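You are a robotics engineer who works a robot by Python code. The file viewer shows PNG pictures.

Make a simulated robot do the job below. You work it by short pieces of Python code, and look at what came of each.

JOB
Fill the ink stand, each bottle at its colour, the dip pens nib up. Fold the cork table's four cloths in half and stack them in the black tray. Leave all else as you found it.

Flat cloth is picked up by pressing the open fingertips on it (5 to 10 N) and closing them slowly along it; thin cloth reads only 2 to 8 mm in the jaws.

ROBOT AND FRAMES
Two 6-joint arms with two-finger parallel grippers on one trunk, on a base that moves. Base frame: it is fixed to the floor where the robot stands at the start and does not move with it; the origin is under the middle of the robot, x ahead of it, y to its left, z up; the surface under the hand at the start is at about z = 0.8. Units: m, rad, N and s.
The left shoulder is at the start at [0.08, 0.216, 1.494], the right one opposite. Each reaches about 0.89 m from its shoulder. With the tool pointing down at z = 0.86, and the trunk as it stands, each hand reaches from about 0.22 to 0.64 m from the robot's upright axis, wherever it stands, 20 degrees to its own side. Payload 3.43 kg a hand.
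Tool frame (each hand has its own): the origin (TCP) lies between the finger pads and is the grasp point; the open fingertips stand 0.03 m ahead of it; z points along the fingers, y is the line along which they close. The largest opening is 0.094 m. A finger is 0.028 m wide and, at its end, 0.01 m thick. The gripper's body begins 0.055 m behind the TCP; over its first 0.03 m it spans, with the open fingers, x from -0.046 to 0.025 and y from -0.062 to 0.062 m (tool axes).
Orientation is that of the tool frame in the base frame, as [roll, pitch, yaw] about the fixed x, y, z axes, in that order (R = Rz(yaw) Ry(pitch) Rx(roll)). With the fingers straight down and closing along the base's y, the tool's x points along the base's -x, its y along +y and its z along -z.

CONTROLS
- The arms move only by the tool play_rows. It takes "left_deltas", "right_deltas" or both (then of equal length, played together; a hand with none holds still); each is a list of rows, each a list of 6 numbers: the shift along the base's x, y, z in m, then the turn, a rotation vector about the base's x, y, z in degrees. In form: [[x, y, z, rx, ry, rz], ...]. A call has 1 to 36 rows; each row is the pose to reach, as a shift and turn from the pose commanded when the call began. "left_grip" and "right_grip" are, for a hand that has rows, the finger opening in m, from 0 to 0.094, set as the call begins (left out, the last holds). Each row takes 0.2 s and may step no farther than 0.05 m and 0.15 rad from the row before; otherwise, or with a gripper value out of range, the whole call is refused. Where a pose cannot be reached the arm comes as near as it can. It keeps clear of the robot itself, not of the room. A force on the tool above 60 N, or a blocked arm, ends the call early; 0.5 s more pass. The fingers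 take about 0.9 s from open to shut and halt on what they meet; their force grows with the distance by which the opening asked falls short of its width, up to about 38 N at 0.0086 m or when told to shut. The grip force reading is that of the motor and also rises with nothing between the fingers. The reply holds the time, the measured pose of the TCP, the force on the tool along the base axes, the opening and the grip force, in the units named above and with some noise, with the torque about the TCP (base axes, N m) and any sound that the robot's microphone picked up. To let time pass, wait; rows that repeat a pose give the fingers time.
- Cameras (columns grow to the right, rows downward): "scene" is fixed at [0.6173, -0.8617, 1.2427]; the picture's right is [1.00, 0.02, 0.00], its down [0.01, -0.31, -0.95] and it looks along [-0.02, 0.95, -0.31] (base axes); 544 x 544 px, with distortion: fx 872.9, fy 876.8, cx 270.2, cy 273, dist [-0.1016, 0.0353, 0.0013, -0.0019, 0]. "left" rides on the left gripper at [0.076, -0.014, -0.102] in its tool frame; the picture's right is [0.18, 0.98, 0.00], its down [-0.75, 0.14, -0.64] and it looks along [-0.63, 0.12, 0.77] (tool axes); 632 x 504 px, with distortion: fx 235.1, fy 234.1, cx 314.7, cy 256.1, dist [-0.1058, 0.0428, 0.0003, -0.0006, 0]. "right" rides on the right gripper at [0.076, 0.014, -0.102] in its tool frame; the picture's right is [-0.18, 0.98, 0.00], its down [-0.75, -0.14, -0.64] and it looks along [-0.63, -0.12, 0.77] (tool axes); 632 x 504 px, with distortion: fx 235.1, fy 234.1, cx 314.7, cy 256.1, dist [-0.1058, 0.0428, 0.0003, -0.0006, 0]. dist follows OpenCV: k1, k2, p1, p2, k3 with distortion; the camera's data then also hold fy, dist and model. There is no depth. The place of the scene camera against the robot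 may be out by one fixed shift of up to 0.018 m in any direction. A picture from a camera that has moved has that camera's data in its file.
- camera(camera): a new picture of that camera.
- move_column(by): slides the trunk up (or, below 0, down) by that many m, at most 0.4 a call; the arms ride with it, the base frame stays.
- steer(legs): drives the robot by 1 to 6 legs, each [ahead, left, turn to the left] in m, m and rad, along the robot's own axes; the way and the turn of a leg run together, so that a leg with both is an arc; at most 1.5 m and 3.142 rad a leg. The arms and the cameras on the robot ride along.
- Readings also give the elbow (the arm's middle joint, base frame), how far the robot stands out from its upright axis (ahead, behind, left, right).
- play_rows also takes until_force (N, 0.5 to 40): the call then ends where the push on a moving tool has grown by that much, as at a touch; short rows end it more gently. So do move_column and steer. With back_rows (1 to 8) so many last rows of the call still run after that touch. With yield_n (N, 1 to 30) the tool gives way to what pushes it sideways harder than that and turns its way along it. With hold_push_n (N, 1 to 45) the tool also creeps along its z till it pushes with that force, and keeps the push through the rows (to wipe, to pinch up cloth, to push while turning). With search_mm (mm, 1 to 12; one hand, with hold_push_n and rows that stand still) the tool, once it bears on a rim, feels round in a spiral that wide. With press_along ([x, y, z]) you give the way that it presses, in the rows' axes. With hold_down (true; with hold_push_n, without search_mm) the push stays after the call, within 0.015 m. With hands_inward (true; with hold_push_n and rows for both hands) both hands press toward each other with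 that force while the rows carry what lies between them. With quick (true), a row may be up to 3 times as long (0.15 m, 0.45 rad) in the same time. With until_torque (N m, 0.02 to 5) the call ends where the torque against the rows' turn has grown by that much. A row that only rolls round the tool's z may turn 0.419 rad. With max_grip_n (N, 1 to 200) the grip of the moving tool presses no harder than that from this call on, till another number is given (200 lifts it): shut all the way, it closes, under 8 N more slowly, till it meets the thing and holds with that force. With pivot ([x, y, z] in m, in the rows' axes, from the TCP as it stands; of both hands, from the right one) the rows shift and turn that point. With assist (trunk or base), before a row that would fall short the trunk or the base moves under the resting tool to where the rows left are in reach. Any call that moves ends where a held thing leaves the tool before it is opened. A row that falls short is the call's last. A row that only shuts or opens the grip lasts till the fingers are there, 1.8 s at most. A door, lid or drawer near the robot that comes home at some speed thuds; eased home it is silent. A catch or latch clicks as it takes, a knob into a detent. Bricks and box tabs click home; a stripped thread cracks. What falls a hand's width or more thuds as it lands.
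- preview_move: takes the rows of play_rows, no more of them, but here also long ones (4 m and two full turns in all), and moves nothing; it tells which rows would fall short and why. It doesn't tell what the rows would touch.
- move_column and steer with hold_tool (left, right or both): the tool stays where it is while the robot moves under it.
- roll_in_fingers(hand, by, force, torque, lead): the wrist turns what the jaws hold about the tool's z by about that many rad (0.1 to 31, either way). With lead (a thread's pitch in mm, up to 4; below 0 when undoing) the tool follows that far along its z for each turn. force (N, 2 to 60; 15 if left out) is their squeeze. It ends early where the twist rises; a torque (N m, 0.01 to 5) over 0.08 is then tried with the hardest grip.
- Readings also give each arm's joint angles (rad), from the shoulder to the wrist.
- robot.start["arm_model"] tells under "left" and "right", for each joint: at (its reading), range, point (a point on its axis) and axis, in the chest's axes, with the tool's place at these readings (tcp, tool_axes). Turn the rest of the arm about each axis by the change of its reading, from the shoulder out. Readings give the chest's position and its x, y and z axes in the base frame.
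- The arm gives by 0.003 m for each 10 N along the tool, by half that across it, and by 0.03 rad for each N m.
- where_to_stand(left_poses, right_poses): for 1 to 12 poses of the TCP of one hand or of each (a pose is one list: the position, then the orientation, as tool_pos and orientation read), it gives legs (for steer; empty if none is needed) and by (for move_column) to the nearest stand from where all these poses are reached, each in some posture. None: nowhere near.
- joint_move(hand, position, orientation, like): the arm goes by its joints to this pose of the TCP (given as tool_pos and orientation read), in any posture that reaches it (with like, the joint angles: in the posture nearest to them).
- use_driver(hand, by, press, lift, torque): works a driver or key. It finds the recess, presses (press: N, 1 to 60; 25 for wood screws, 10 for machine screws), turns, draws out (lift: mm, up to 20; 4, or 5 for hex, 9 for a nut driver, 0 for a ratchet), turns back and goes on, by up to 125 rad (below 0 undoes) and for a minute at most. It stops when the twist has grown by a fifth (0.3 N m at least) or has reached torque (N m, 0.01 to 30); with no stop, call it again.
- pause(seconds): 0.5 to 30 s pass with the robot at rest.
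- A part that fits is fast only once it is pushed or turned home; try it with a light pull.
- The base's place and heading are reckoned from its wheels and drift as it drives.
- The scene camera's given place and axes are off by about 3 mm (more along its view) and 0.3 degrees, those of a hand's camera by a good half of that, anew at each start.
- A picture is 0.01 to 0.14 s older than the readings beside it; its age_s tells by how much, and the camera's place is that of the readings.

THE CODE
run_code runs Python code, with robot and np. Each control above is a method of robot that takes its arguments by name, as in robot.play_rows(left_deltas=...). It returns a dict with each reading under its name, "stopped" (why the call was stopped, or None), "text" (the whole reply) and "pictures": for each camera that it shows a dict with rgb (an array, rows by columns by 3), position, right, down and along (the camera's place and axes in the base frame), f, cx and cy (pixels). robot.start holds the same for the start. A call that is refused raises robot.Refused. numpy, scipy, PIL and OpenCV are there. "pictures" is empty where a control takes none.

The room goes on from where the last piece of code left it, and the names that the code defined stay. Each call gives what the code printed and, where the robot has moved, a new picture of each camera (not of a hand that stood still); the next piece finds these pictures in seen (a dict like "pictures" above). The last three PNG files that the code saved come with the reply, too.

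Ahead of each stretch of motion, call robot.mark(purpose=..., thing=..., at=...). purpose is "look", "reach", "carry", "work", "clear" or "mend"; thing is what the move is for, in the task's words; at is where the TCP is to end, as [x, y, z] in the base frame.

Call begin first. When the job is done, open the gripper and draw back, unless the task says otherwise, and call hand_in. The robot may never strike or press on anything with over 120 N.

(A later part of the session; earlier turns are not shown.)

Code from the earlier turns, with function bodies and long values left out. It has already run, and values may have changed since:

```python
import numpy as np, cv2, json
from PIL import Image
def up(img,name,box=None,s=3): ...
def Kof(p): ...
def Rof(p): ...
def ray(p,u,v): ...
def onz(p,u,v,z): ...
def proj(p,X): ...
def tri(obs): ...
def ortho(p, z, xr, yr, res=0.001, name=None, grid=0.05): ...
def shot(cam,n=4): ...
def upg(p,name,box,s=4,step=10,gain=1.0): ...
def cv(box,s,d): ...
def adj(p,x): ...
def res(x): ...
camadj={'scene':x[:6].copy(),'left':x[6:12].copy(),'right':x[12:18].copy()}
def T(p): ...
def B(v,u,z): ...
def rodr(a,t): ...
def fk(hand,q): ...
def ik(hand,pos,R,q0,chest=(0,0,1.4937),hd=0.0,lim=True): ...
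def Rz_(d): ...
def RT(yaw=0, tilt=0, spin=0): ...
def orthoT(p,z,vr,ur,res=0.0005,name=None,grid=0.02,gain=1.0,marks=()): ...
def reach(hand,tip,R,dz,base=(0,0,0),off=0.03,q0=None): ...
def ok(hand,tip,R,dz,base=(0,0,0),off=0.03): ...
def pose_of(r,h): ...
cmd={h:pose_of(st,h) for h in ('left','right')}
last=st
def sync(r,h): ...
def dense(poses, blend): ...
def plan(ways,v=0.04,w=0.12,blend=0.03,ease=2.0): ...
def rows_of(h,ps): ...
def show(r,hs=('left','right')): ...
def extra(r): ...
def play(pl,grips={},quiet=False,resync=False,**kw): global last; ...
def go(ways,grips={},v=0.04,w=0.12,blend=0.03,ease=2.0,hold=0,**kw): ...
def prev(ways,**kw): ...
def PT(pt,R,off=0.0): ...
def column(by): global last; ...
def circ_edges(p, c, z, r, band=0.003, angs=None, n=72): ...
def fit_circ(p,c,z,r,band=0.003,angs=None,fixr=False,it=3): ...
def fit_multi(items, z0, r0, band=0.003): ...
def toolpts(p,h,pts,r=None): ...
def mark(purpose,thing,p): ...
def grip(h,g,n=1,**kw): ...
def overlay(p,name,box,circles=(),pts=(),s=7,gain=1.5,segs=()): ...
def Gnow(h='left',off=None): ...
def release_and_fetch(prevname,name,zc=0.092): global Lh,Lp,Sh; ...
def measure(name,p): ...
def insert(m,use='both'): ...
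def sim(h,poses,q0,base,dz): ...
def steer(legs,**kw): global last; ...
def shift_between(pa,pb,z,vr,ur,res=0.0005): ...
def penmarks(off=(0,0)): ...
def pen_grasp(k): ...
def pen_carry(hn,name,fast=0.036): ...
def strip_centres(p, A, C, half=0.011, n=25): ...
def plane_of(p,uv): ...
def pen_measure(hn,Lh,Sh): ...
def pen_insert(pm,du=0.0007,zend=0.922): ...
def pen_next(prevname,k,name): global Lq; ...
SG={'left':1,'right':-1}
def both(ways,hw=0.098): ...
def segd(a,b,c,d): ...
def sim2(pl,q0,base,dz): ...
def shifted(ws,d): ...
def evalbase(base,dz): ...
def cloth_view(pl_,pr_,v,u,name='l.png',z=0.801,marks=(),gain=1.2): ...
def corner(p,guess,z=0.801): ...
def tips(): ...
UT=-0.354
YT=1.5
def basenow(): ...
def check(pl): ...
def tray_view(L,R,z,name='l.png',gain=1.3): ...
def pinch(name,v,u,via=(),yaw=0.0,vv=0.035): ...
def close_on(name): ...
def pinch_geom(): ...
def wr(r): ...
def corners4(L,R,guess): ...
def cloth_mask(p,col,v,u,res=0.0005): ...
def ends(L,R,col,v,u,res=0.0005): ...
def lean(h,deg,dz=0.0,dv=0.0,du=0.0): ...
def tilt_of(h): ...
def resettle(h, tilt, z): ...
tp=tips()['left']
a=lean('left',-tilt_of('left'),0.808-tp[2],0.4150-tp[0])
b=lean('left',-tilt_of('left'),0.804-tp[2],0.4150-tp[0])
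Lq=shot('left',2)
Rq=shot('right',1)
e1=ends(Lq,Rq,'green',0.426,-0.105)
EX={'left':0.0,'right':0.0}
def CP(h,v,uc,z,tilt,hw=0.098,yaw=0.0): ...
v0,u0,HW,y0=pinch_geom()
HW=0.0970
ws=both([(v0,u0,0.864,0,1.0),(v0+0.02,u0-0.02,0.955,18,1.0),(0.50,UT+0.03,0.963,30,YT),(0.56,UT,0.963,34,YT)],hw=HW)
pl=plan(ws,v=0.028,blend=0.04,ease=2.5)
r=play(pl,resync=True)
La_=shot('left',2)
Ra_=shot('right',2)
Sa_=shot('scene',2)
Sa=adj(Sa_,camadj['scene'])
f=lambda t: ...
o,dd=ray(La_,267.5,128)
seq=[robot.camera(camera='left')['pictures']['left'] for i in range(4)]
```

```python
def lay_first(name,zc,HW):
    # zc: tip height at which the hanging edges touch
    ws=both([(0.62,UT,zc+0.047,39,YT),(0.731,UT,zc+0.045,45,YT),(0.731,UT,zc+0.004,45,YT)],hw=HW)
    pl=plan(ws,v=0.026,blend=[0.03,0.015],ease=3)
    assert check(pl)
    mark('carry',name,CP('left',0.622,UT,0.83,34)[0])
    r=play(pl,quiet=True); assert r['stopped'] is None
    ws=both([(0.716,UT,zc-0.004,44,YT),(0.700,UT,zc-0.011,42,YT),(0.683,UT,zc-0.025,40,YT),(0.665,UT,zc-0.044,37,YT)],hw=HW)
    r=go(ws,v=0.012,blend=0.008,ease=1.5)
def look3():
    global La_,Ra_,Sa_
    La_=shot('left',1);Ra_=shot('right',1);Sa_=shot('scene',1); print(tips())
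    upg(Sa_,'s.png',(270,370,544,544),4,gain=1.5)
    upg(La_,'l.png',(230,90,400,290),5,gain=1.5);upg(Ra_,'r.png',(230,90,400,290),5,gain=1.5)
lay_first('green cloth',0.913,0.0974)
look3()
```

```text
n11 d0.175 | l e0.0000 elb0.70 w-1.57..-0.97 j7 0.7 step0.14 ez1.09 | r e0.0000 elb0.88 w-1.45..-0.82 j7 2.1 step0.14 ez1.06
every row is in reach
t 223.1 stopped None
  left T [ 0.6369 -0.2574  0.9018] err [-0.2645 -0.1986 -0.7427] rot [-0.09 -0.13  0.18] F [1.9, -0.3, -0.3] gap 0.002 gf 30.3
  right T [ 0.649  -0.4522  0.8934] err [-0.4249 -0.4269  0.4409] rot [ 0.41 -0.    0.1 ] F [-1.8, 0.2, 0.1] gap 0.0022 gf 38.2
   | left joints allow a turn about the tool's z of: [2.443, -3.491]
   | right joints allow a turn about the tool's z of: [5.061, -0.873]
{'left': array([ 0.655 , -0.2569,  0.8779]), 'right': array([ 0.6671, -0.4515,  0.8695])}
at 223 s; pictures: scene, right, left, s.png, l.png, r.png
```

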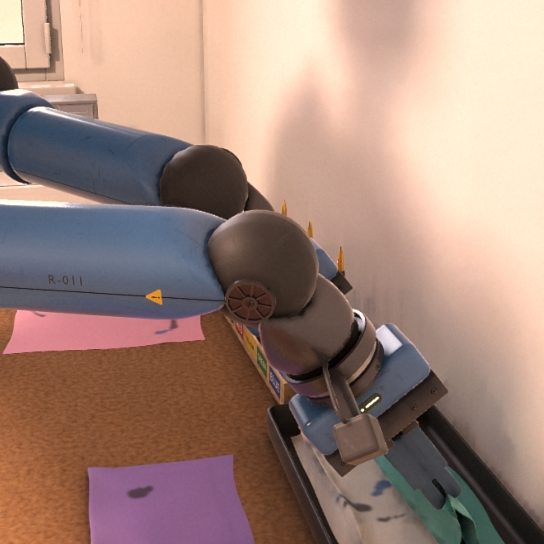

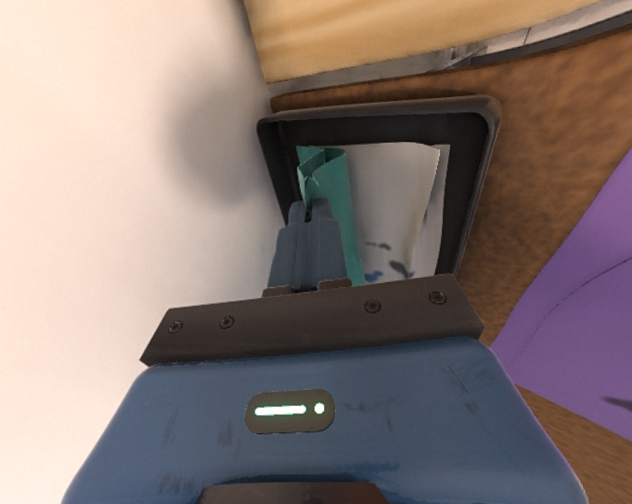

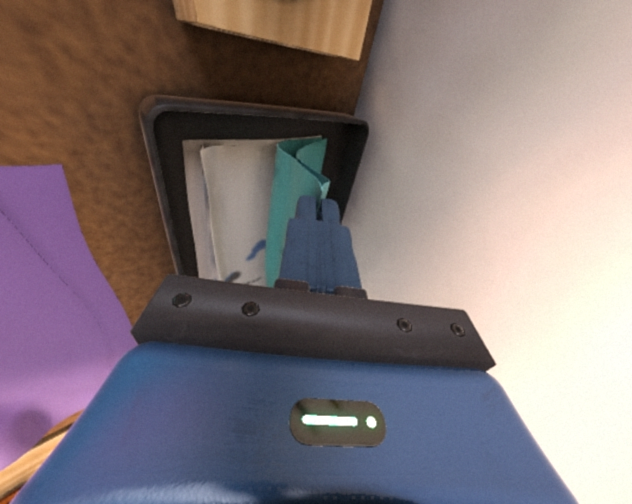

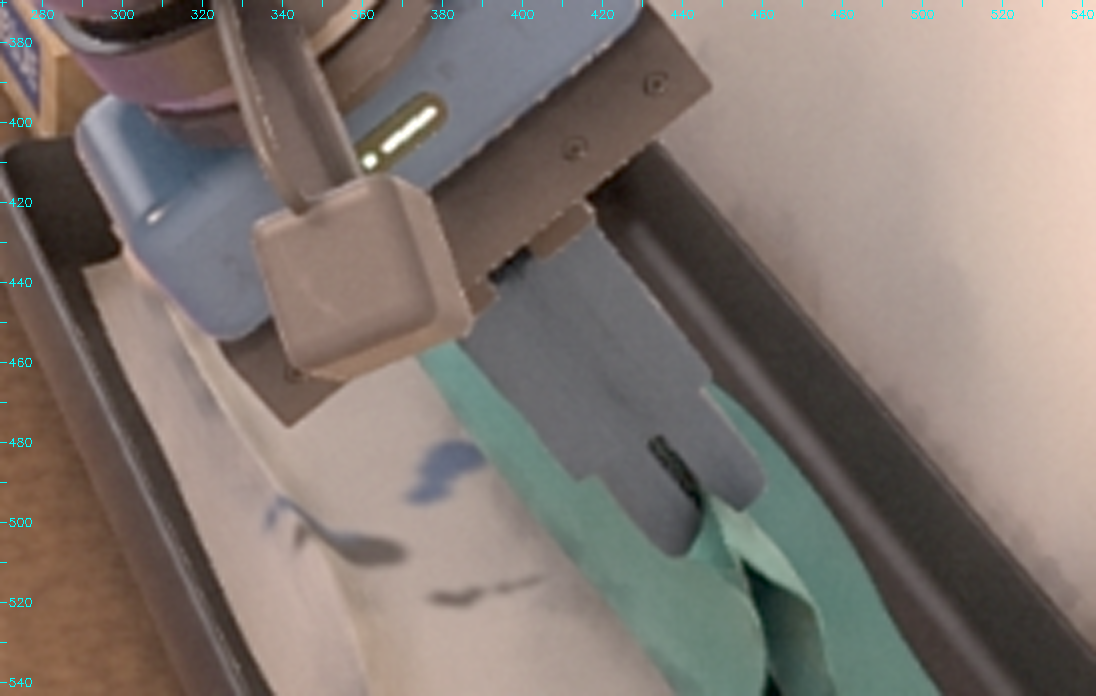

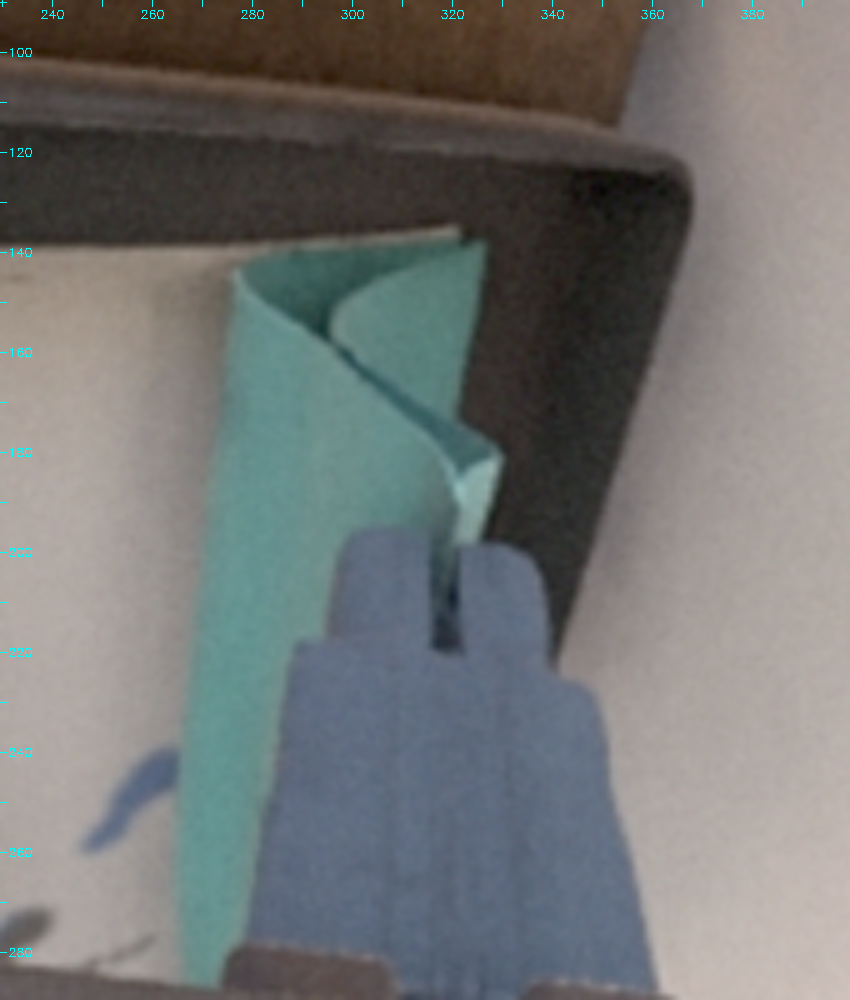

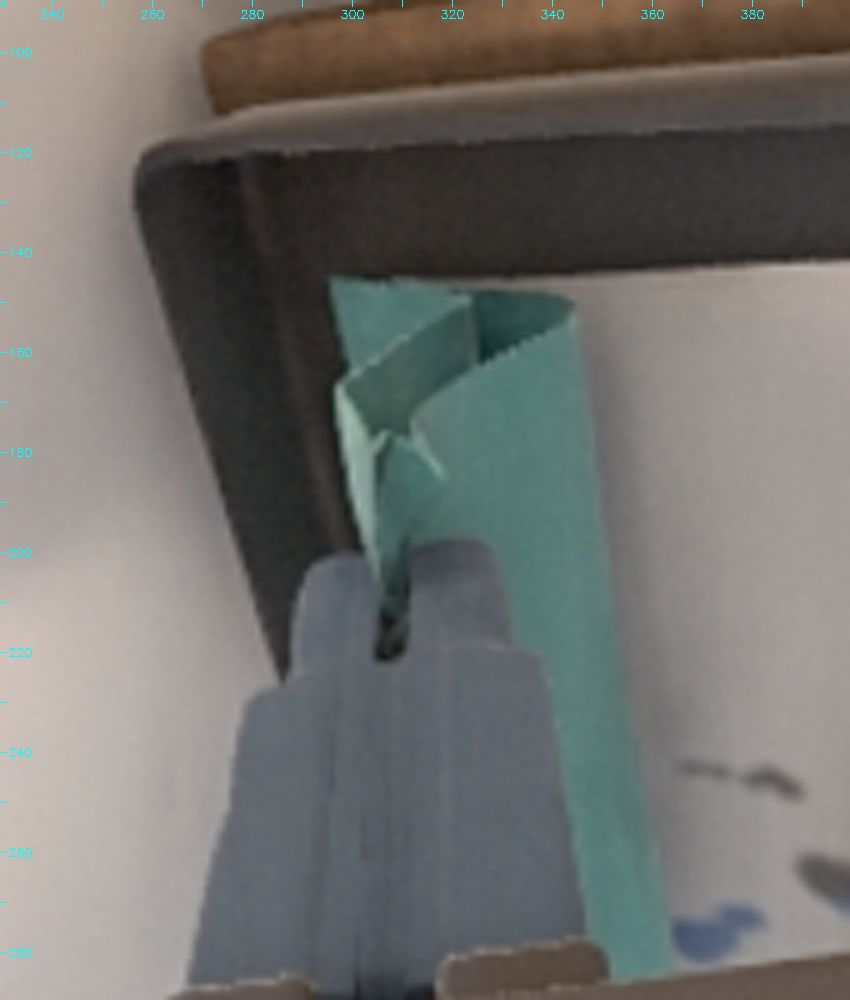

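```python
def lay_rest(name,zc,HW,vend,zend,tilt=35):
    ws=both([(0.644,UT,0.5*(zc-0.044+zend),36,YT),(vend,UT,zend,tilt,YT)],hw=HW)
    r=go(ws,v=0.012,blend=0.008,ease=1.5)
    mark('clear',name,CP('left',0.575,UT,0.90,26)[0])
    r=play({h:[cmd[h]] for h in SG},{'left':0.013,'right':0.013},quiet=True)
    w1=both([(vend-0.023,UT,zend+0.031,tilt,YT)],hw=HW)
    EX['left']=EX['right']=0.0
    w2=both([(0.56,UT,0.91,24,YT)],hw=HW)
    r=go({h:w1[h]+w2[h] for h in SG},v=0.016,blend=0.01,ease=1.5)
lay_rest('green cloth',0.913,0.0974,0.621,0.829)
Sc_=shot('scene',2);Lc_=shot('left',2);Rc_=shot('right',2)
tray_view(Lc_,Rc_,0.810)
upg(Sc_,'s.png',(270,390,520,544),5,gain=1.2)
```

```text
t 225.0 stopped None
  left T [ 0.5938 -0.2573  0.8628] err [-0.5745 -0.1892 -0.6044] rot [-0.28 -0.05  0.12] F [1.0, -0.1, 1.0] gap 0.002 gf 30.4
  right T [ 0.6059 -0.452   0.8541] err [-0.4062 -0.2349  0.5254] rot [ 0.33 -0.14  0.1 ] F [0.0, -1.2, -0.7] gap 0.0022 gf 38.7
   | left joints allow a turn about the tool's z of: [2.443, -3.491]
   | right joints allow a turn about the tool's z of: [5.061, -0.873]
t 232.1 stopped None
  left T [ 0.5449 -0.2561  0.9373] err [-0.5735  0.7214 -0.1064] rot [-0.3   0.   -0.11] F [1.8, -0.1, -0.7] gap 0.0129 gf 0.0
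  right T [ 0.5497 -0.4512  0.9383] err [-0.7297  0.3525  0.8936] rot [ 0.16 -0.18 -0.19] F [-0.5, -1.5, 0.4] gap 0.0133 gf 0.0
   | left joints allow a turn about the tool's z of: [2.269, -3.665]
   | right joints allow a turn about the tool's z of: [4.887, -0.873]
at 232 s; pictures: scene, right, left, l.png, s.png
```

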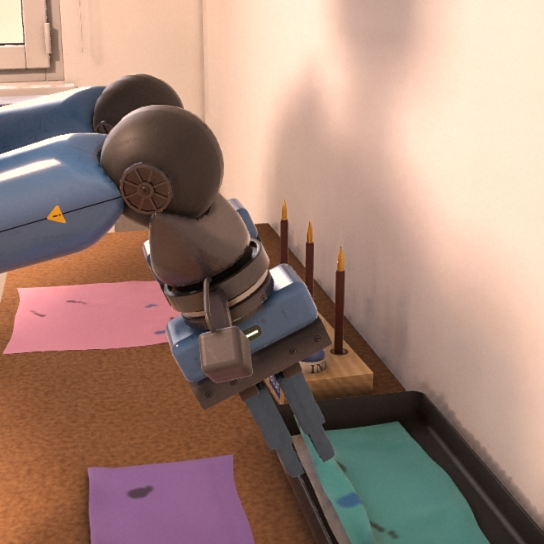

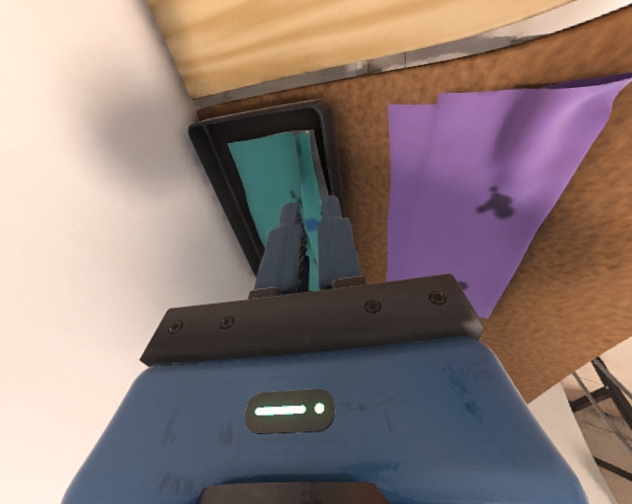

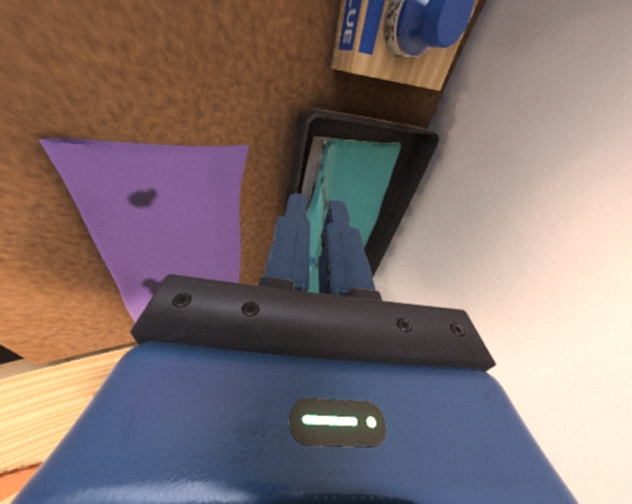

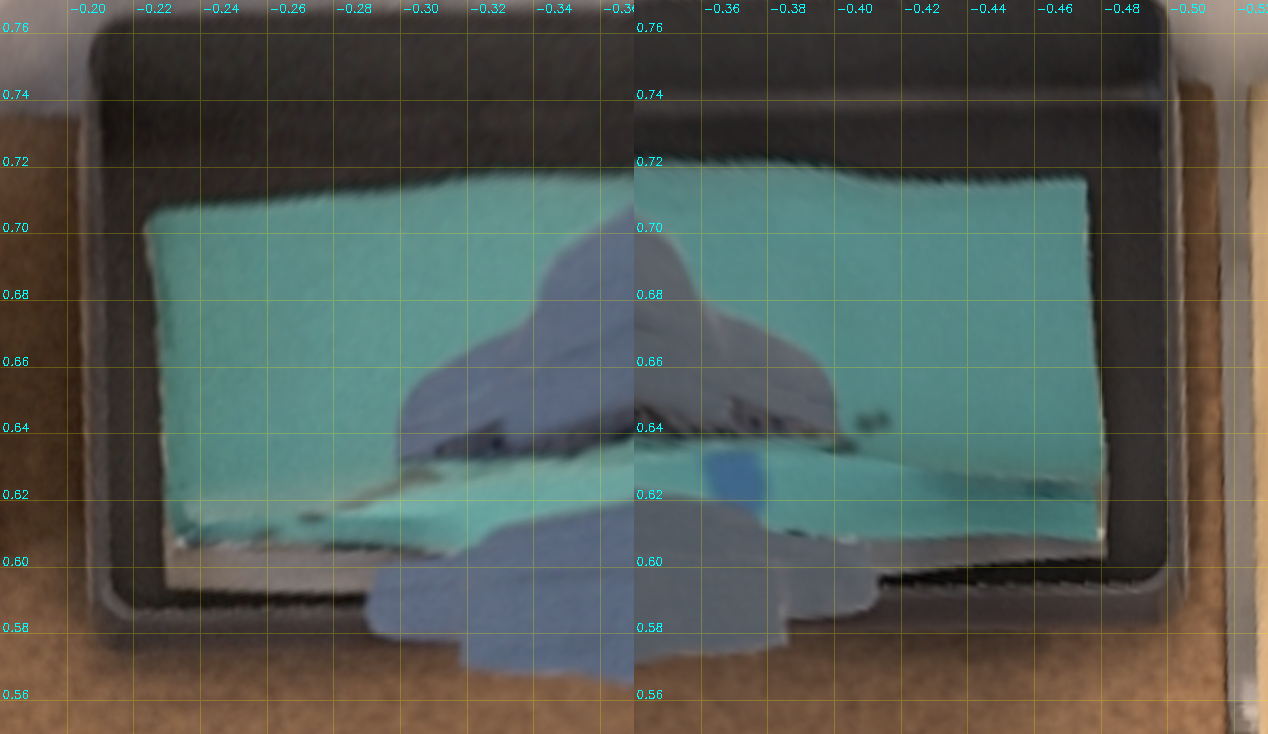

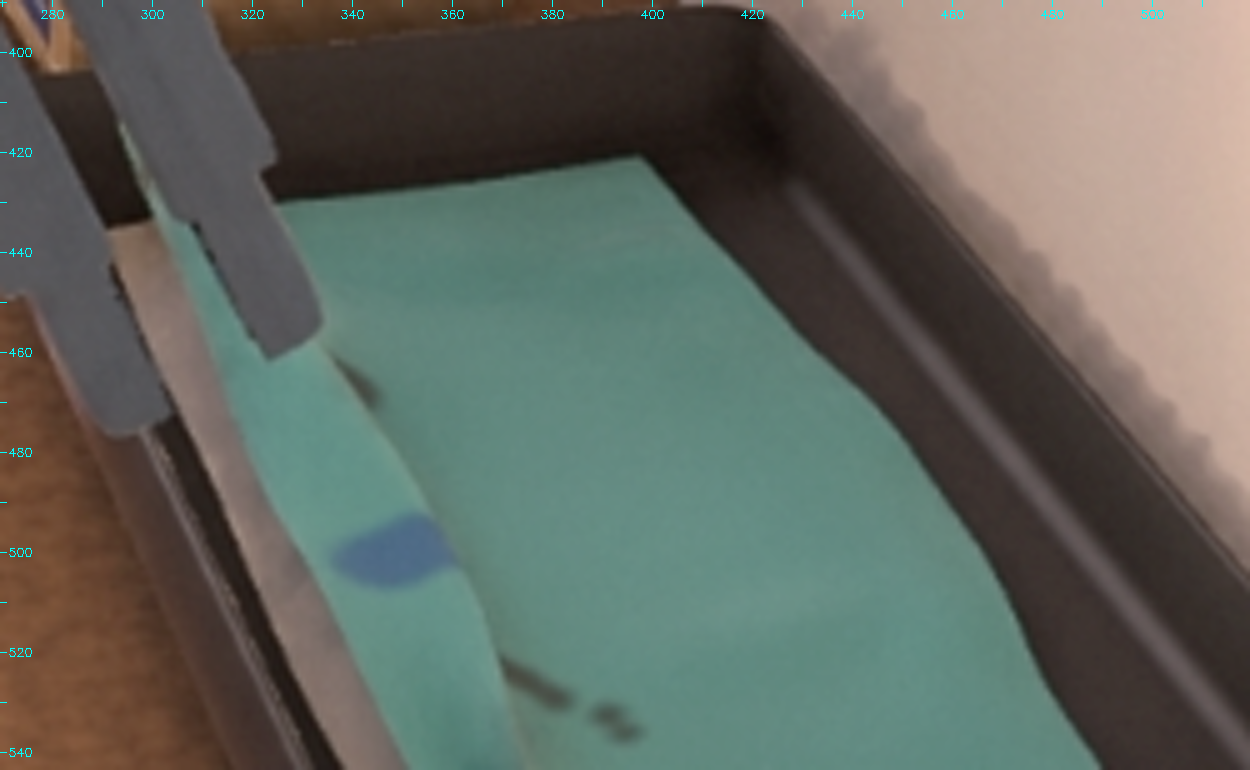

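```python
def enh(im):
    g=cv2.cvtColor(im,cv2.COLOR_RGB2LAB); g[...,0]=cv2.createCLAHE(4.0,(3,3)).apply(g[...,0]); return cv2.cvtColor(g,cv2.COLOR_LAB2RGB)
Lc_=shot('left',10);Rc_=shot('right',10)
a=[enh(orthoT(Lc_,0.802,(0.38,0.58),(-0.40,-0.22),0.0003,grid=0.02)),enh(orthoT(Rc_,0.802,(0.38,0.58),(-0.52,-0.34),0.0003,grid=0.02))]
Image.fromarray(np.hstack(a)).save('l.png')
save=dict(cmd)
for uu in (-0.11,-0.06):
  for tl in (0,12,25):
    print(uu,tl); ws=both([(0.53,-0.372,0.86,0),(0.53,-0.3,1.06,25),(0.555,uu,1.05,30),(0.50,uu,0.99,28),(0.42,uu,0.91,25),(0.33,uu,0.815,tl)])
    check(plan(ws,v=0.045,blend=0.01))
cmd.update(save)
```

```text
-0.11 0
n23 d0.179 | l e0.0000 elb0.92 w-1.98..-1.52 j7 1.2 step0.28 ez1.03 | r e0.0000 elb1.22 w-1.93..-1.50 j7 2.0 step0.22 ez1.03
every row is in reach
-0.11 12
n22 d0.179 | l e0.0000 elb0.91 w-1.98..-1.52 j7 1.2 step0.28 ez1.03 | r e0.0000 elb1.22 w-1.93..-1.50 j7 2.0 step0.22 ez1.03
every row is in reach
-0.11 25
n22 d0.179 | l e0.0000 elb0.91 w-1.98..-1.38 j7 1.2 step0.28 ez1.03 | r e0.0000 elb1.22 w-1.93..-1.21 j7 2.0 step0.22 ez1.03
every row is in reach
-0.06 0
n24 d0.179 | l e0.0000 elb0.91 w-1.98..-1.52 j7 1.3 step0.28 ez1.03 | r e0.0000 elb1.22 w-1.93..-1.50 j7 2.0 step0.22 ez1.03
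every row is in reach
-0.06 12
n23 d0.179 | l e0.0000 elb0.91 w-1.98..-1.49 j7 1.3 step0.28 ez1.03 | r e0.0000 elb1.22 w-1.93..-1.51 j7 2.0 step0.22 ez1.03
every row is in reach
-0.06 25
n23 d0.179 | l e0.0000 elb0.91 w-1.98..-1.27 j7 1.3 step0.28 ez1.03 | r e0.0000 elb1.21 w-1.93..-1.27 j7 2.0 step0.22 ez1.03
every row is in reach
at 232 s; pictures: scene, l.png
```

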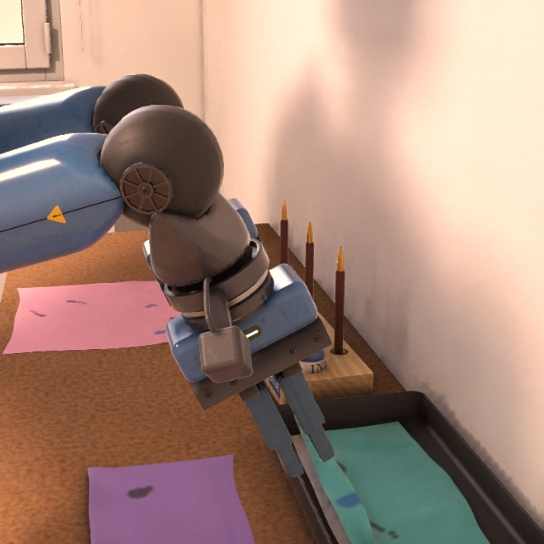

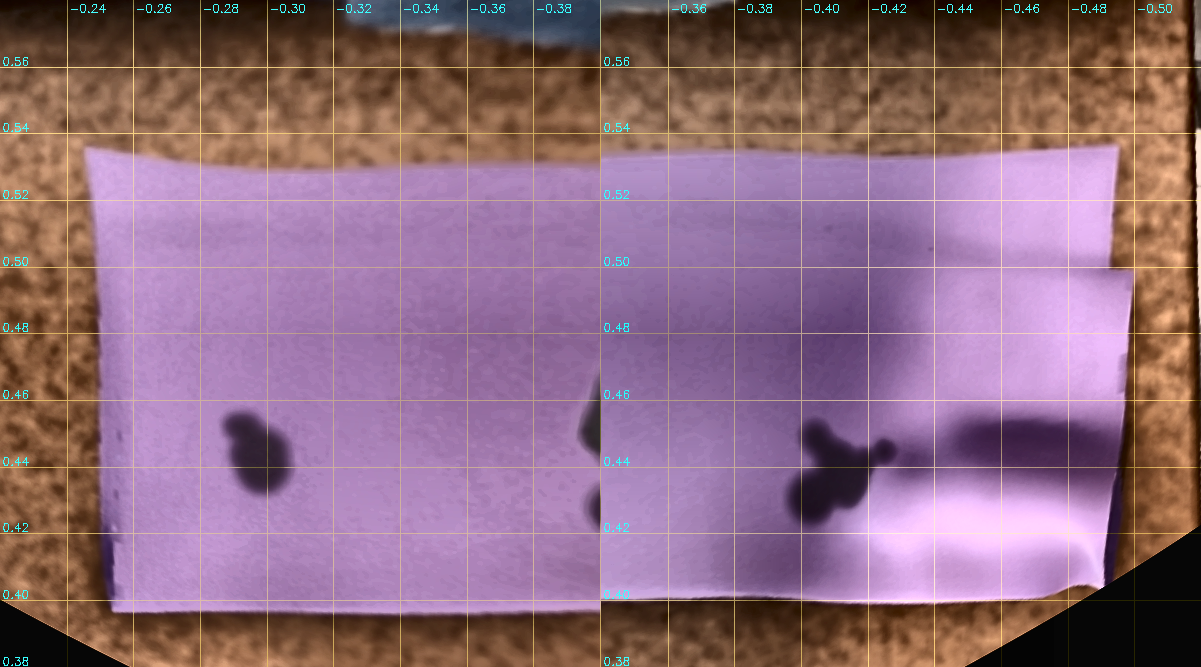

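```python
for h in SG: sync(last,h)
ws={'left':[CP('left',0.5175,-0.264,z,t,hw=0) for z,t in ((0.85,2),(0.805,-1))],'right':[CP('right',0.514,-0.476,z,t,hw=0) for z,t in ((0.85,2),(0.805,-1))]}
pl=plan(ws,v=0.03,blend=0.02,ease=2.5); assert check(pl)
mark('mend','purple cloth',ws['left'][-1][0])
r=play(pl,{'left':0.024,'right':0.031},resync=True)
Lq=shot('left',8);Rq=shot('right',8); print(tips())
a=[enh(orthoT(Lq,0.802,(0.46,0.56),(-0.32,-0.22),0.00018,grid=0.01)),enh(orthoT(Rq,0.802,(0.46,0.56),(-0.52,-0.42),0.00018,grid=0.01))]
Image.fromarray(np.hstack(a)).save('l.png')
```

```text
n8 d0.181 | l e0.0000 elb0.59 w-1.55..-1.34 j7 0.8 step0.14 ez1.10 | r e0.0000 elb0.97 w-1.64..-1.50 j7 2.0 step0.12 ez1.07
every row is in reach
t 234.1 stopped None
  left T [ 0.5188 -0.2646  0.8349] err [ 0.8623 -0.4613 -0.0954] rot [ 0.22 -0.18  0.07] F [0.7, -1.1, 0.2] gap 0.0239 gf 0.0
  right T [ 0.5149 -0.4765  0.8351] err [ 0.4316 -0.4035  0.1046] rot [0.08 0.14 0.22] F [-0.7, -1.0, 2.8] gap 0.0312 gf 0.0
   | left joints allow a turn about the tool's z of: [2.094, -3.665]
   | right joints allow a turn about the tool's z of: [4.887, -1.047]
{'left': array([ 0.5184, -0.2645,  0.8049]), 'right': array([ 0.5143, -0.4764,  0.8051])}
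at 234 s; pictures: scene, right, left, l.png
```

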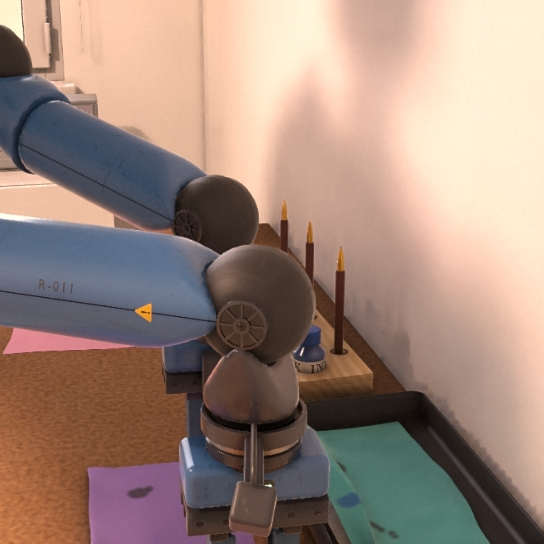

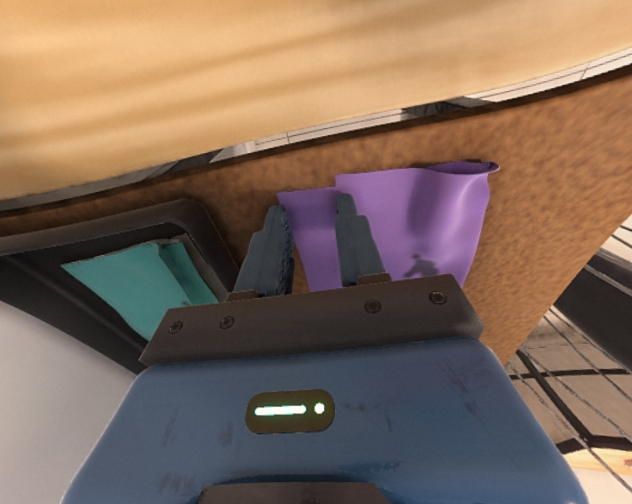

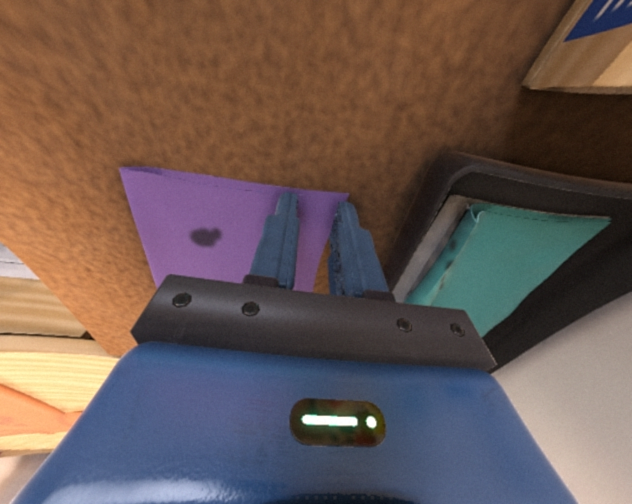

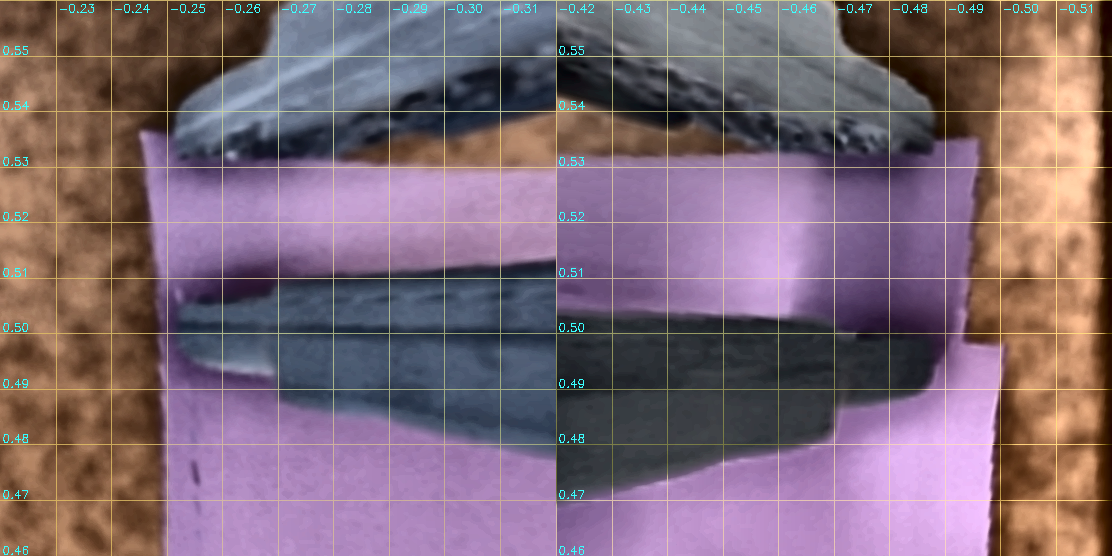

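```python
r=play({'left':[lean('left',0,-0.0005,-0.0012)]*4,'right':[lean('right',0,-0.0005,-0.002)]*4},{'left':0.020,'right':0.027},quiet=True,resync=True)
r=play({h:[cmd[h]]*5 for h in SG},hold_push_n=7,resync=True)
r=play({h:[cmd[h]]*6 for h in SG},{'left':0.0,'right':0.0},hold_push_n=7,max_grip_n=30,resync=True); print(wr(r))
Lq=shot('left',3);Rq=shot('right',3); print(tips())
upg(Lq,'l.png',(110,150,380,290),4,gain=1.5);upg(Rq,'r.png',(250,140,520,290),4,gain=1.5)
```

```text
t 236.3 stopped None
  left T [ 0.517  -0.2647  0.8314] err [ 0.2 -0.2 -2.8] rot [0. 0. 0.] F [0.7, 2.0, 8.2] gap 0.0199 gf 0.0
  right T [ 0.5126 -0.4759  0.8317] err [-0.4  0.3 -2.5] rot [-0.06 -0.25 -0.  ] F [0.0, -1.1, 6.7] gap 0.0272 gf 0.1
   | left joints allow a turn about the tool's z of: [2.094, -3.665]
   | right joints allow a turn about the tool's z of: [4.887, -1.047]
t 242.5 stopped None
  left T [ 0.517  -0.2654  0.8315] err [ 0.1 -0.7  0.1] rot [-0.3   0.05  0.  ] F [-1.4, 0.6, 8.3] gap 0.0 gf 15.0
  right T [ 0.5123 -0.4761  0.8319] err [-0.3 -0.3  0.2] rot [-0.19  0.07 -0.  ] F [1.1, -1.2, 6.9] gap 0.0 gf 23.8
   | left joints allow a turn about the tool's z of: [2.094, -3.665]
   | right joints allow a turn about the tool's z of: [4.887, -1.047]
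{'left': (array([-1.2,  0.9,  8.3]), array([-0.123,  0.273,  0.14 ])), 'right': (array([ 0.8, -1.4,  6.9]), array([ 0.121,  0.219, -0.01 ]))}
{'left': array([ 0.5165, -0.2654,  0.8015]), 'right': array([ 0.5117, -0.4762,  0.8019])}
at 243 s; pictures: scene, right, left, l.png, r.png
```

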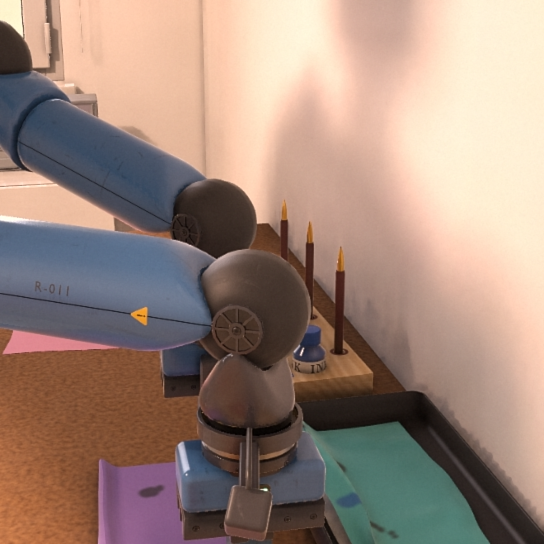

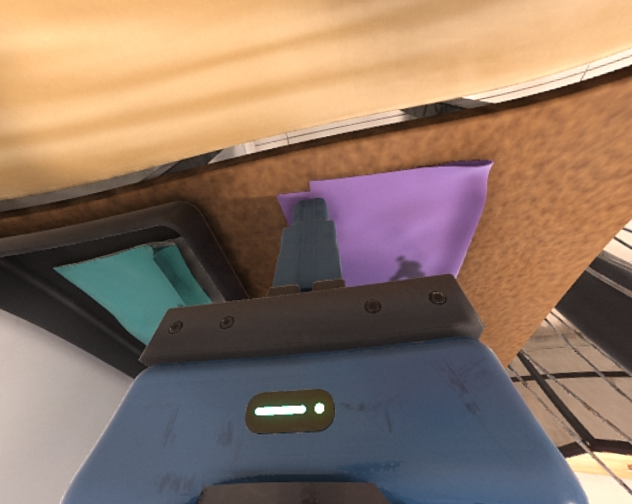

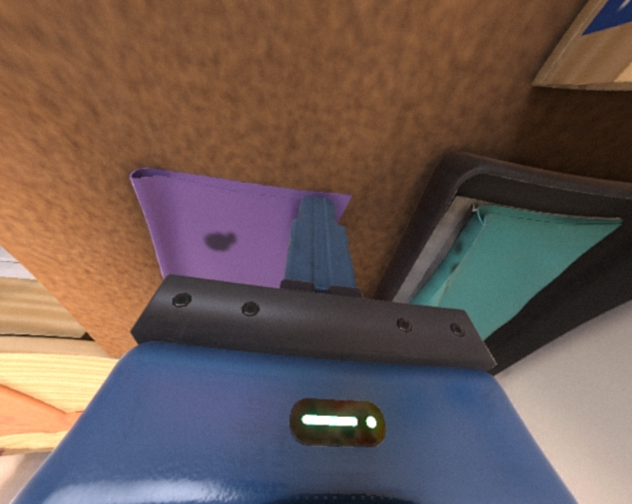

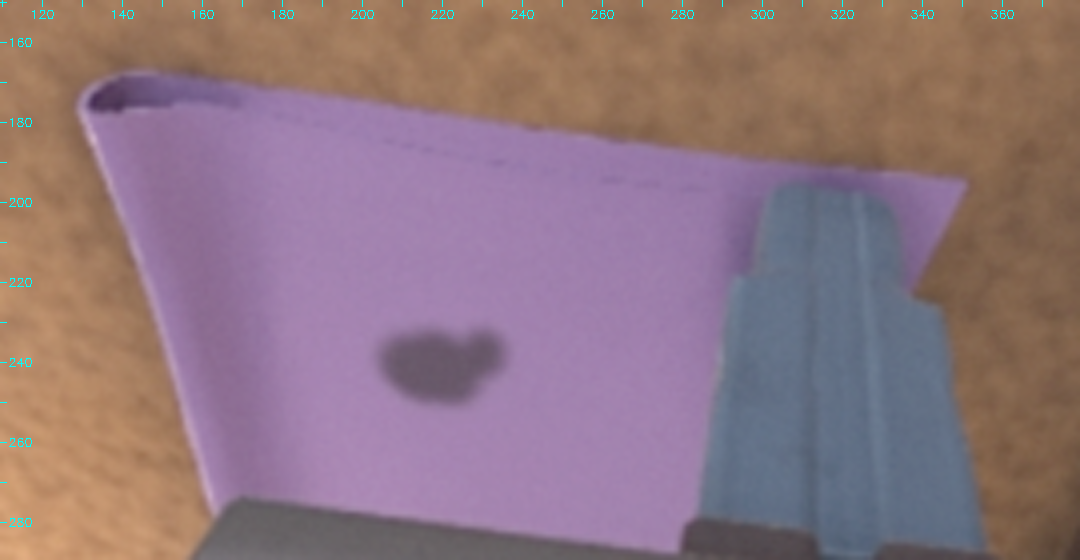

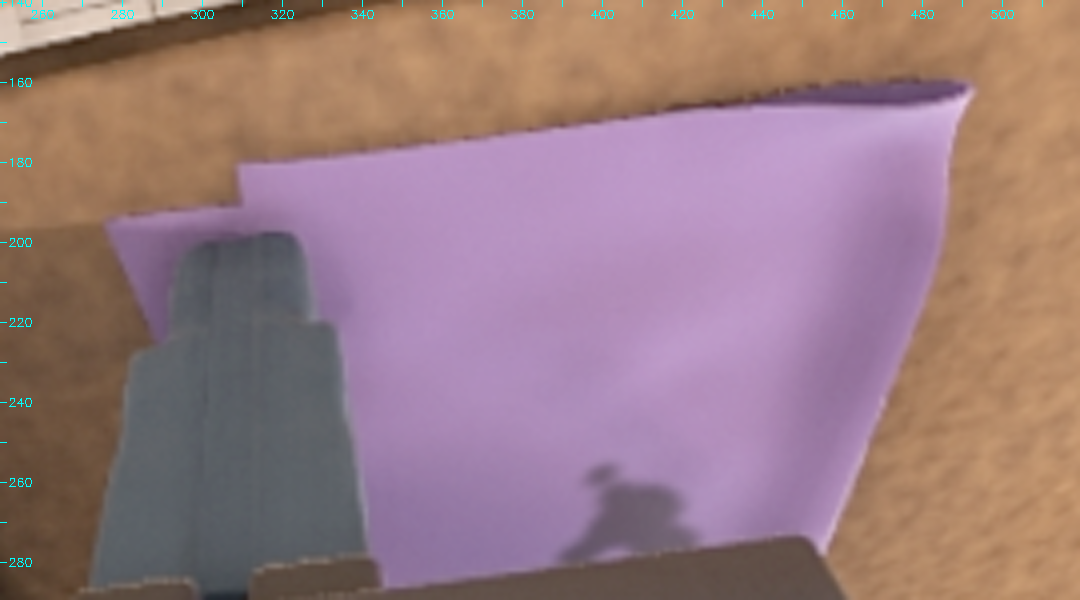

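```python
play({h:[lean(h,0,0.012)]*2 for h in SG},quiet=True,resync=True)
ws={'left':[CP('left',0.496,-0.277,z,0,hw=0) for z in (0.811,0.811,0.811,0.811,0.805)],'right':[CP('right',0.490,-0.476,z,0,hw=0) for z in (0.811,0.811,0.811,0.811,0.805)]}
mark('mend','purple cloth',ws['left'][-1][0])
r=play(ws,{'left':0.034,'right':0.034},quiet=True,resync=True)
Lq=shot('left',8);Rq=shot('right',8); print(tips())
a=[enh(orthoT(Lq,0.802,(0.39,0.56),(-0.34,-0.22),0.00025,grid=0.01)),enh(orthoT(Rq,0.802,(0.39,0.56),(-0.53,-0.41),0.00025,grid=0.01))]
Image.fromarray(np.hstack(a)).save('s.png')
r=play({h:[cmd[h]]*5 for h in SG},hold_push_n=7,resync=True)
r=play({h:[cmd[h]]*6 for h in SG},{'left':0.0,'right':0.0},hold_push_n=7,max_grip_n=30,resync=True); print(wr(r))
Lq=shot('left',3);Rq=shot('right',3); print(tips())
upg(Lq,'l.png',(140,150,410,290),4,gain=1.5);upg(Rq,'r.png',(220,140,490,290),4,gain=1.5)
```

```text
{'left': array([ 0.4964, -0.2767,  0.805 ]), 'right': array([ 0.4908, -0.4768,  0.8049])}
t 246.0 stopped None
  left T [ 0.4956 -0.2768  0.8316] err [-0.9 -0.1 -3.4] rot [ 0.04 -0.18 -0.  ] F [0.4, 0.0, 7.3] gap 0.0341 gf 0.0
  right T [ 0.4895 -0.4757  0.832 ] err [-1.6  0.9 -2.9] rot [-0.11 -0.03 -0.  ] F [-1.9, -0.9, 7.6] gap 0.0341 gf 0.1
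   | left joints allow a turn about the tool's z of: [2.269, -3.665]
   | right joints allow a turn about the tool's z of: [4.887, -0.873]
t 248.6 stopped None
  left T [ 0.4951 -0.2769  0.8316] err [-0.4 -0.2  0. ] rot [-0.25 -0.17  0.11] F [-0.5, -2.2, 5.1] gap 0.002 gf 33.6
  right T [ 0.4896 -0.4759  0.832 ] err [ 0.1 -0.1  0. ] rot [-0.13 -0.45  0.  ] F [-0.8, 0.3, 9.3] gap 0.002 gf 32.8
   | left joints allow a turn about the tool's z of: [2.269, -3.665]
   | right joints allow a turn about the tool's z of: [4.887, -0.873]
{'left': (array([-1. , -2. ,  5.1]), array([0.126, 0.197, 0.15 ])), 'right': (array([-0.7,  0.5,  9.3]), array([-0.064,  0.035,  0.03 ]))}
{'left': array([ 0.4952, -0.2768,  0.8016]), 'right': array([ 0.4898, -0.4759,  0.802 ])}
at 249 s; pictures: scene, right, left, s.png, l.png, r.png
```

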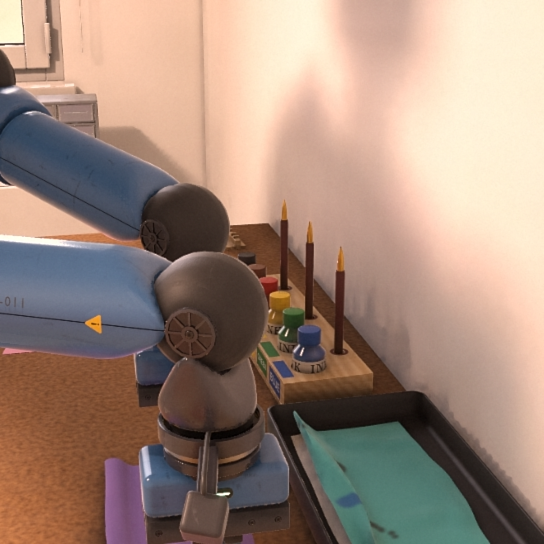

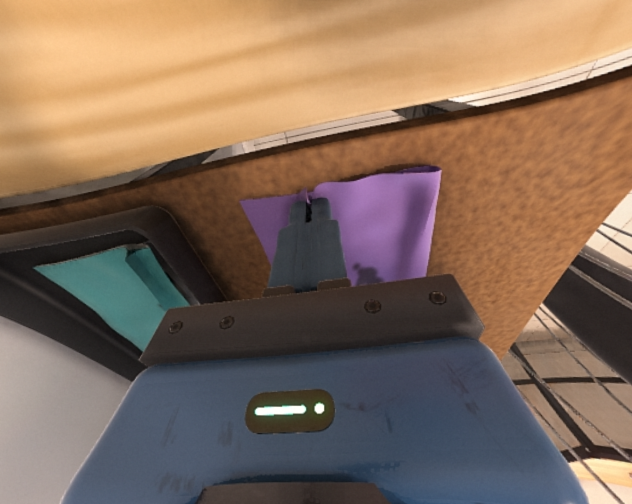

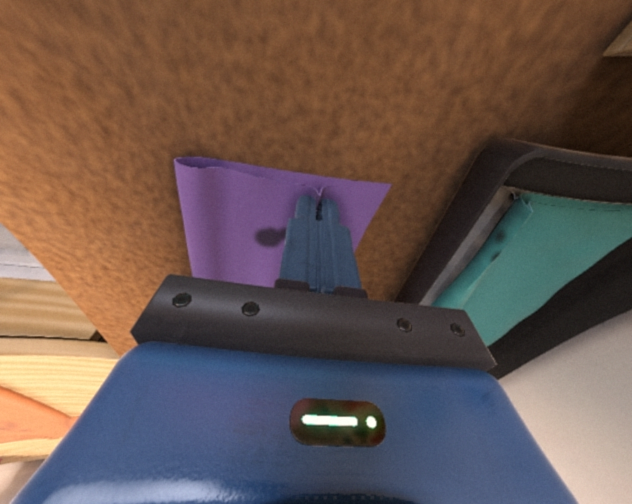

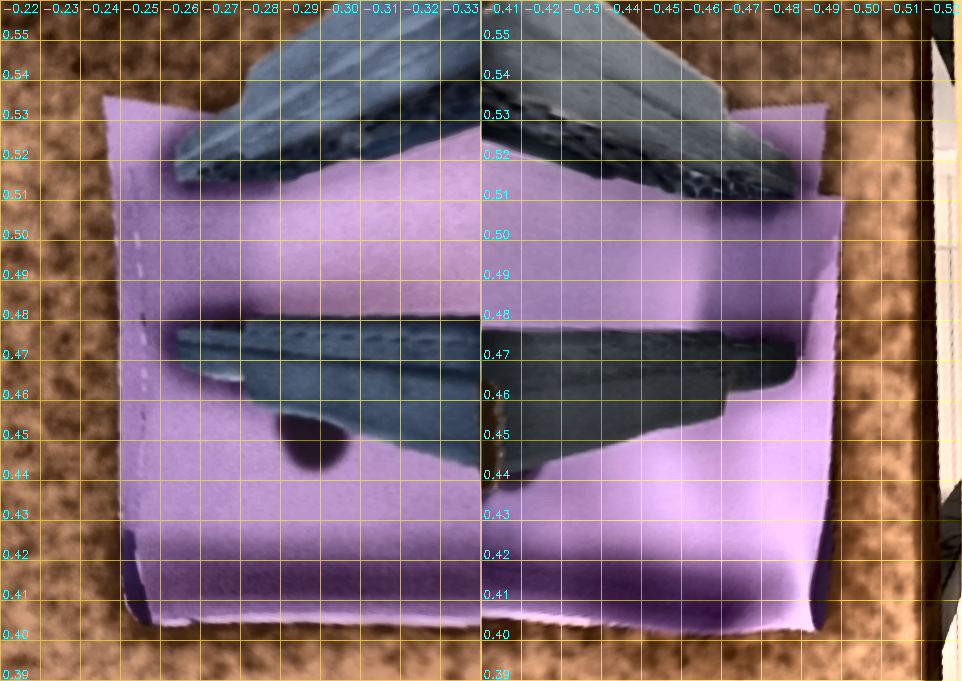

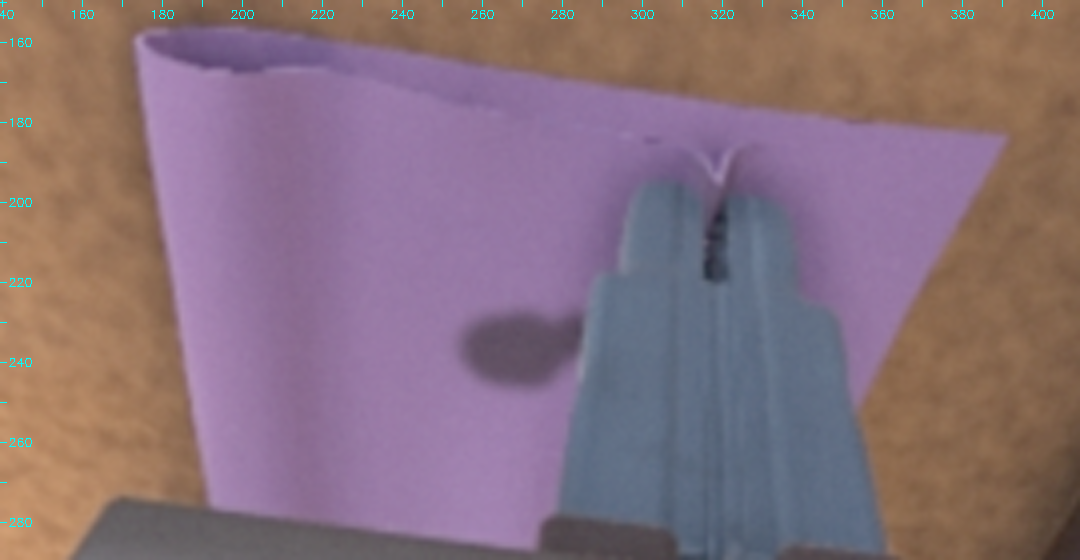

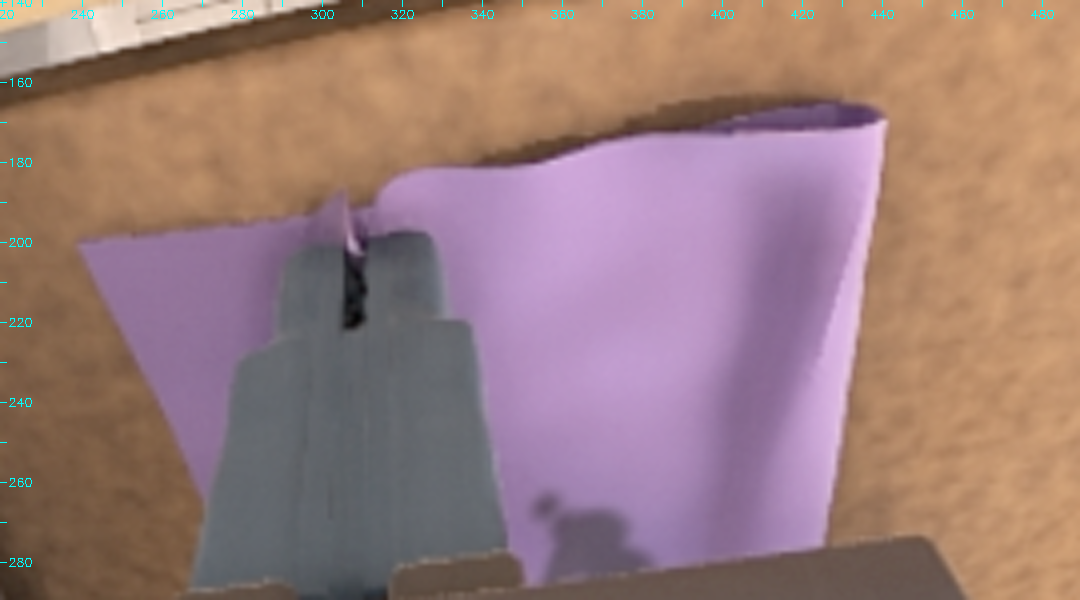

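```python
v0,u0,HW,y0=pinch_geom(); print(v0,u0,HW,y0)
HW-=0.0003
ws=both([(0.475,u0,0.838,0,y0),(0.44,u0,0.877,0,y0),(0.40,u0+0.003,0.882,-3,y0),(0.36,u0+0.004,0.848,-7,y0),(0.326,u0+0.005,0.816,-10,y0)],hw=HW)
pl=plan(ws,v=0.018,blend=0.02,ease=2); assert check(pl)
mark('mend','purple cloth',ws['left'][-1][0])
r=play(pl,resync=True)
La_=shot('left',1);Ra_=shot('right',1)
r=play({h:[cmd[h]] for h in SG},{'left':0.022,'right':0.022},quiet=True)
ws=both([(0.322,u0+0.005,0.84,-10,y0),(0.36,u0+0.003,0.865,-5,0),(0.41,u0+0.003,0.855,0,0)],hw=0.098)
pl=plan(ws,v=0.02,blend=0.015,ease=2); assert check(pl)
r=play(pl,{'left':0.036,'right':0.036},resync=True)
Lq=shot('left',4);Rq=shot('right',4); print(tips())
cloth_view(Lq,Rq,0.42,u0,'r.png',gain=1.2)
Image.fromarray(np.vstack([p['rgb'][80:290,60:600] for p in (La_,Ra_)])).resize((1080,840)).save('l.png')
```

```text
0.4924931377354572 -0.3763676503875491 0.09958933852238651 -1.5765547579152754
n15 d0.172 | l e0.0000 elb0.69 w-1.80..-1.38 j7 0.7 step0.12 ez1.07 | r e0.0000 elb1.14 w-1.94..-1.56 j7 2.1 step0.08 ez1.04
every row is in reach
t 252.1 stopped None
  left T [ 0.3351 -0.272   0.8421] err [ 1.1116  0.5558 -3.4442] rot [-0.03  0.17 -0.13] F [1.6, -1.4, -1.1] gap 0.002 gf 34.0
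  right T [ 0.3289 -0.4718  0.8422] err [ 0.6413 -0.9295 -3.3442] rot [ 0.36  0.25 -0.43] F [0.2, 1.9, 2.7] gap 0.002 gf 33.1
   | left joints allow a turn about the tool's z of: [2.443, -3.491]
   | right joints allow a turn about the tool's z of: [5.061, -0.873]
n8 d0.169 | l e0.0000 elb1.24 w-1.80..-1.71 j7 0.6 step0.05 ez1.07 | r e0.0000 elb1.61 w-1.95..-1.82 j7 2.1 step0.05 ez1.04
every row is in reach
t 254.7 stopped None
  left T [ 0.4097 -0.2752  0.8849] err [-0.2955  0.0972 -0.1   ] rot [ 0.02 -0.09 -0.1 ] F [0.0, -1.8, -1.0] gap 0.0359 gf 0.1
  right T [ 0.4105 -0.4705  0.8848] err [ 0.2485  0.9769 -0.2   ] rot [-0.31  0.32  0.11] F [0.0, 1.0, 2.0] gap 0.0359 gf 0.2
   | left joints allow a turn about the tool's z of: [2.269, -3.491]
   | right joints allow a turn about the tool's z of: [5.061, -0.873]
{'left': array([ 0.4098, -0.2752,  0.8549]), 'right': array([ 0.4103, -0.4706,  0.8548])}
at 255 s; pictures: scene, right, left, r.png, l.png
```

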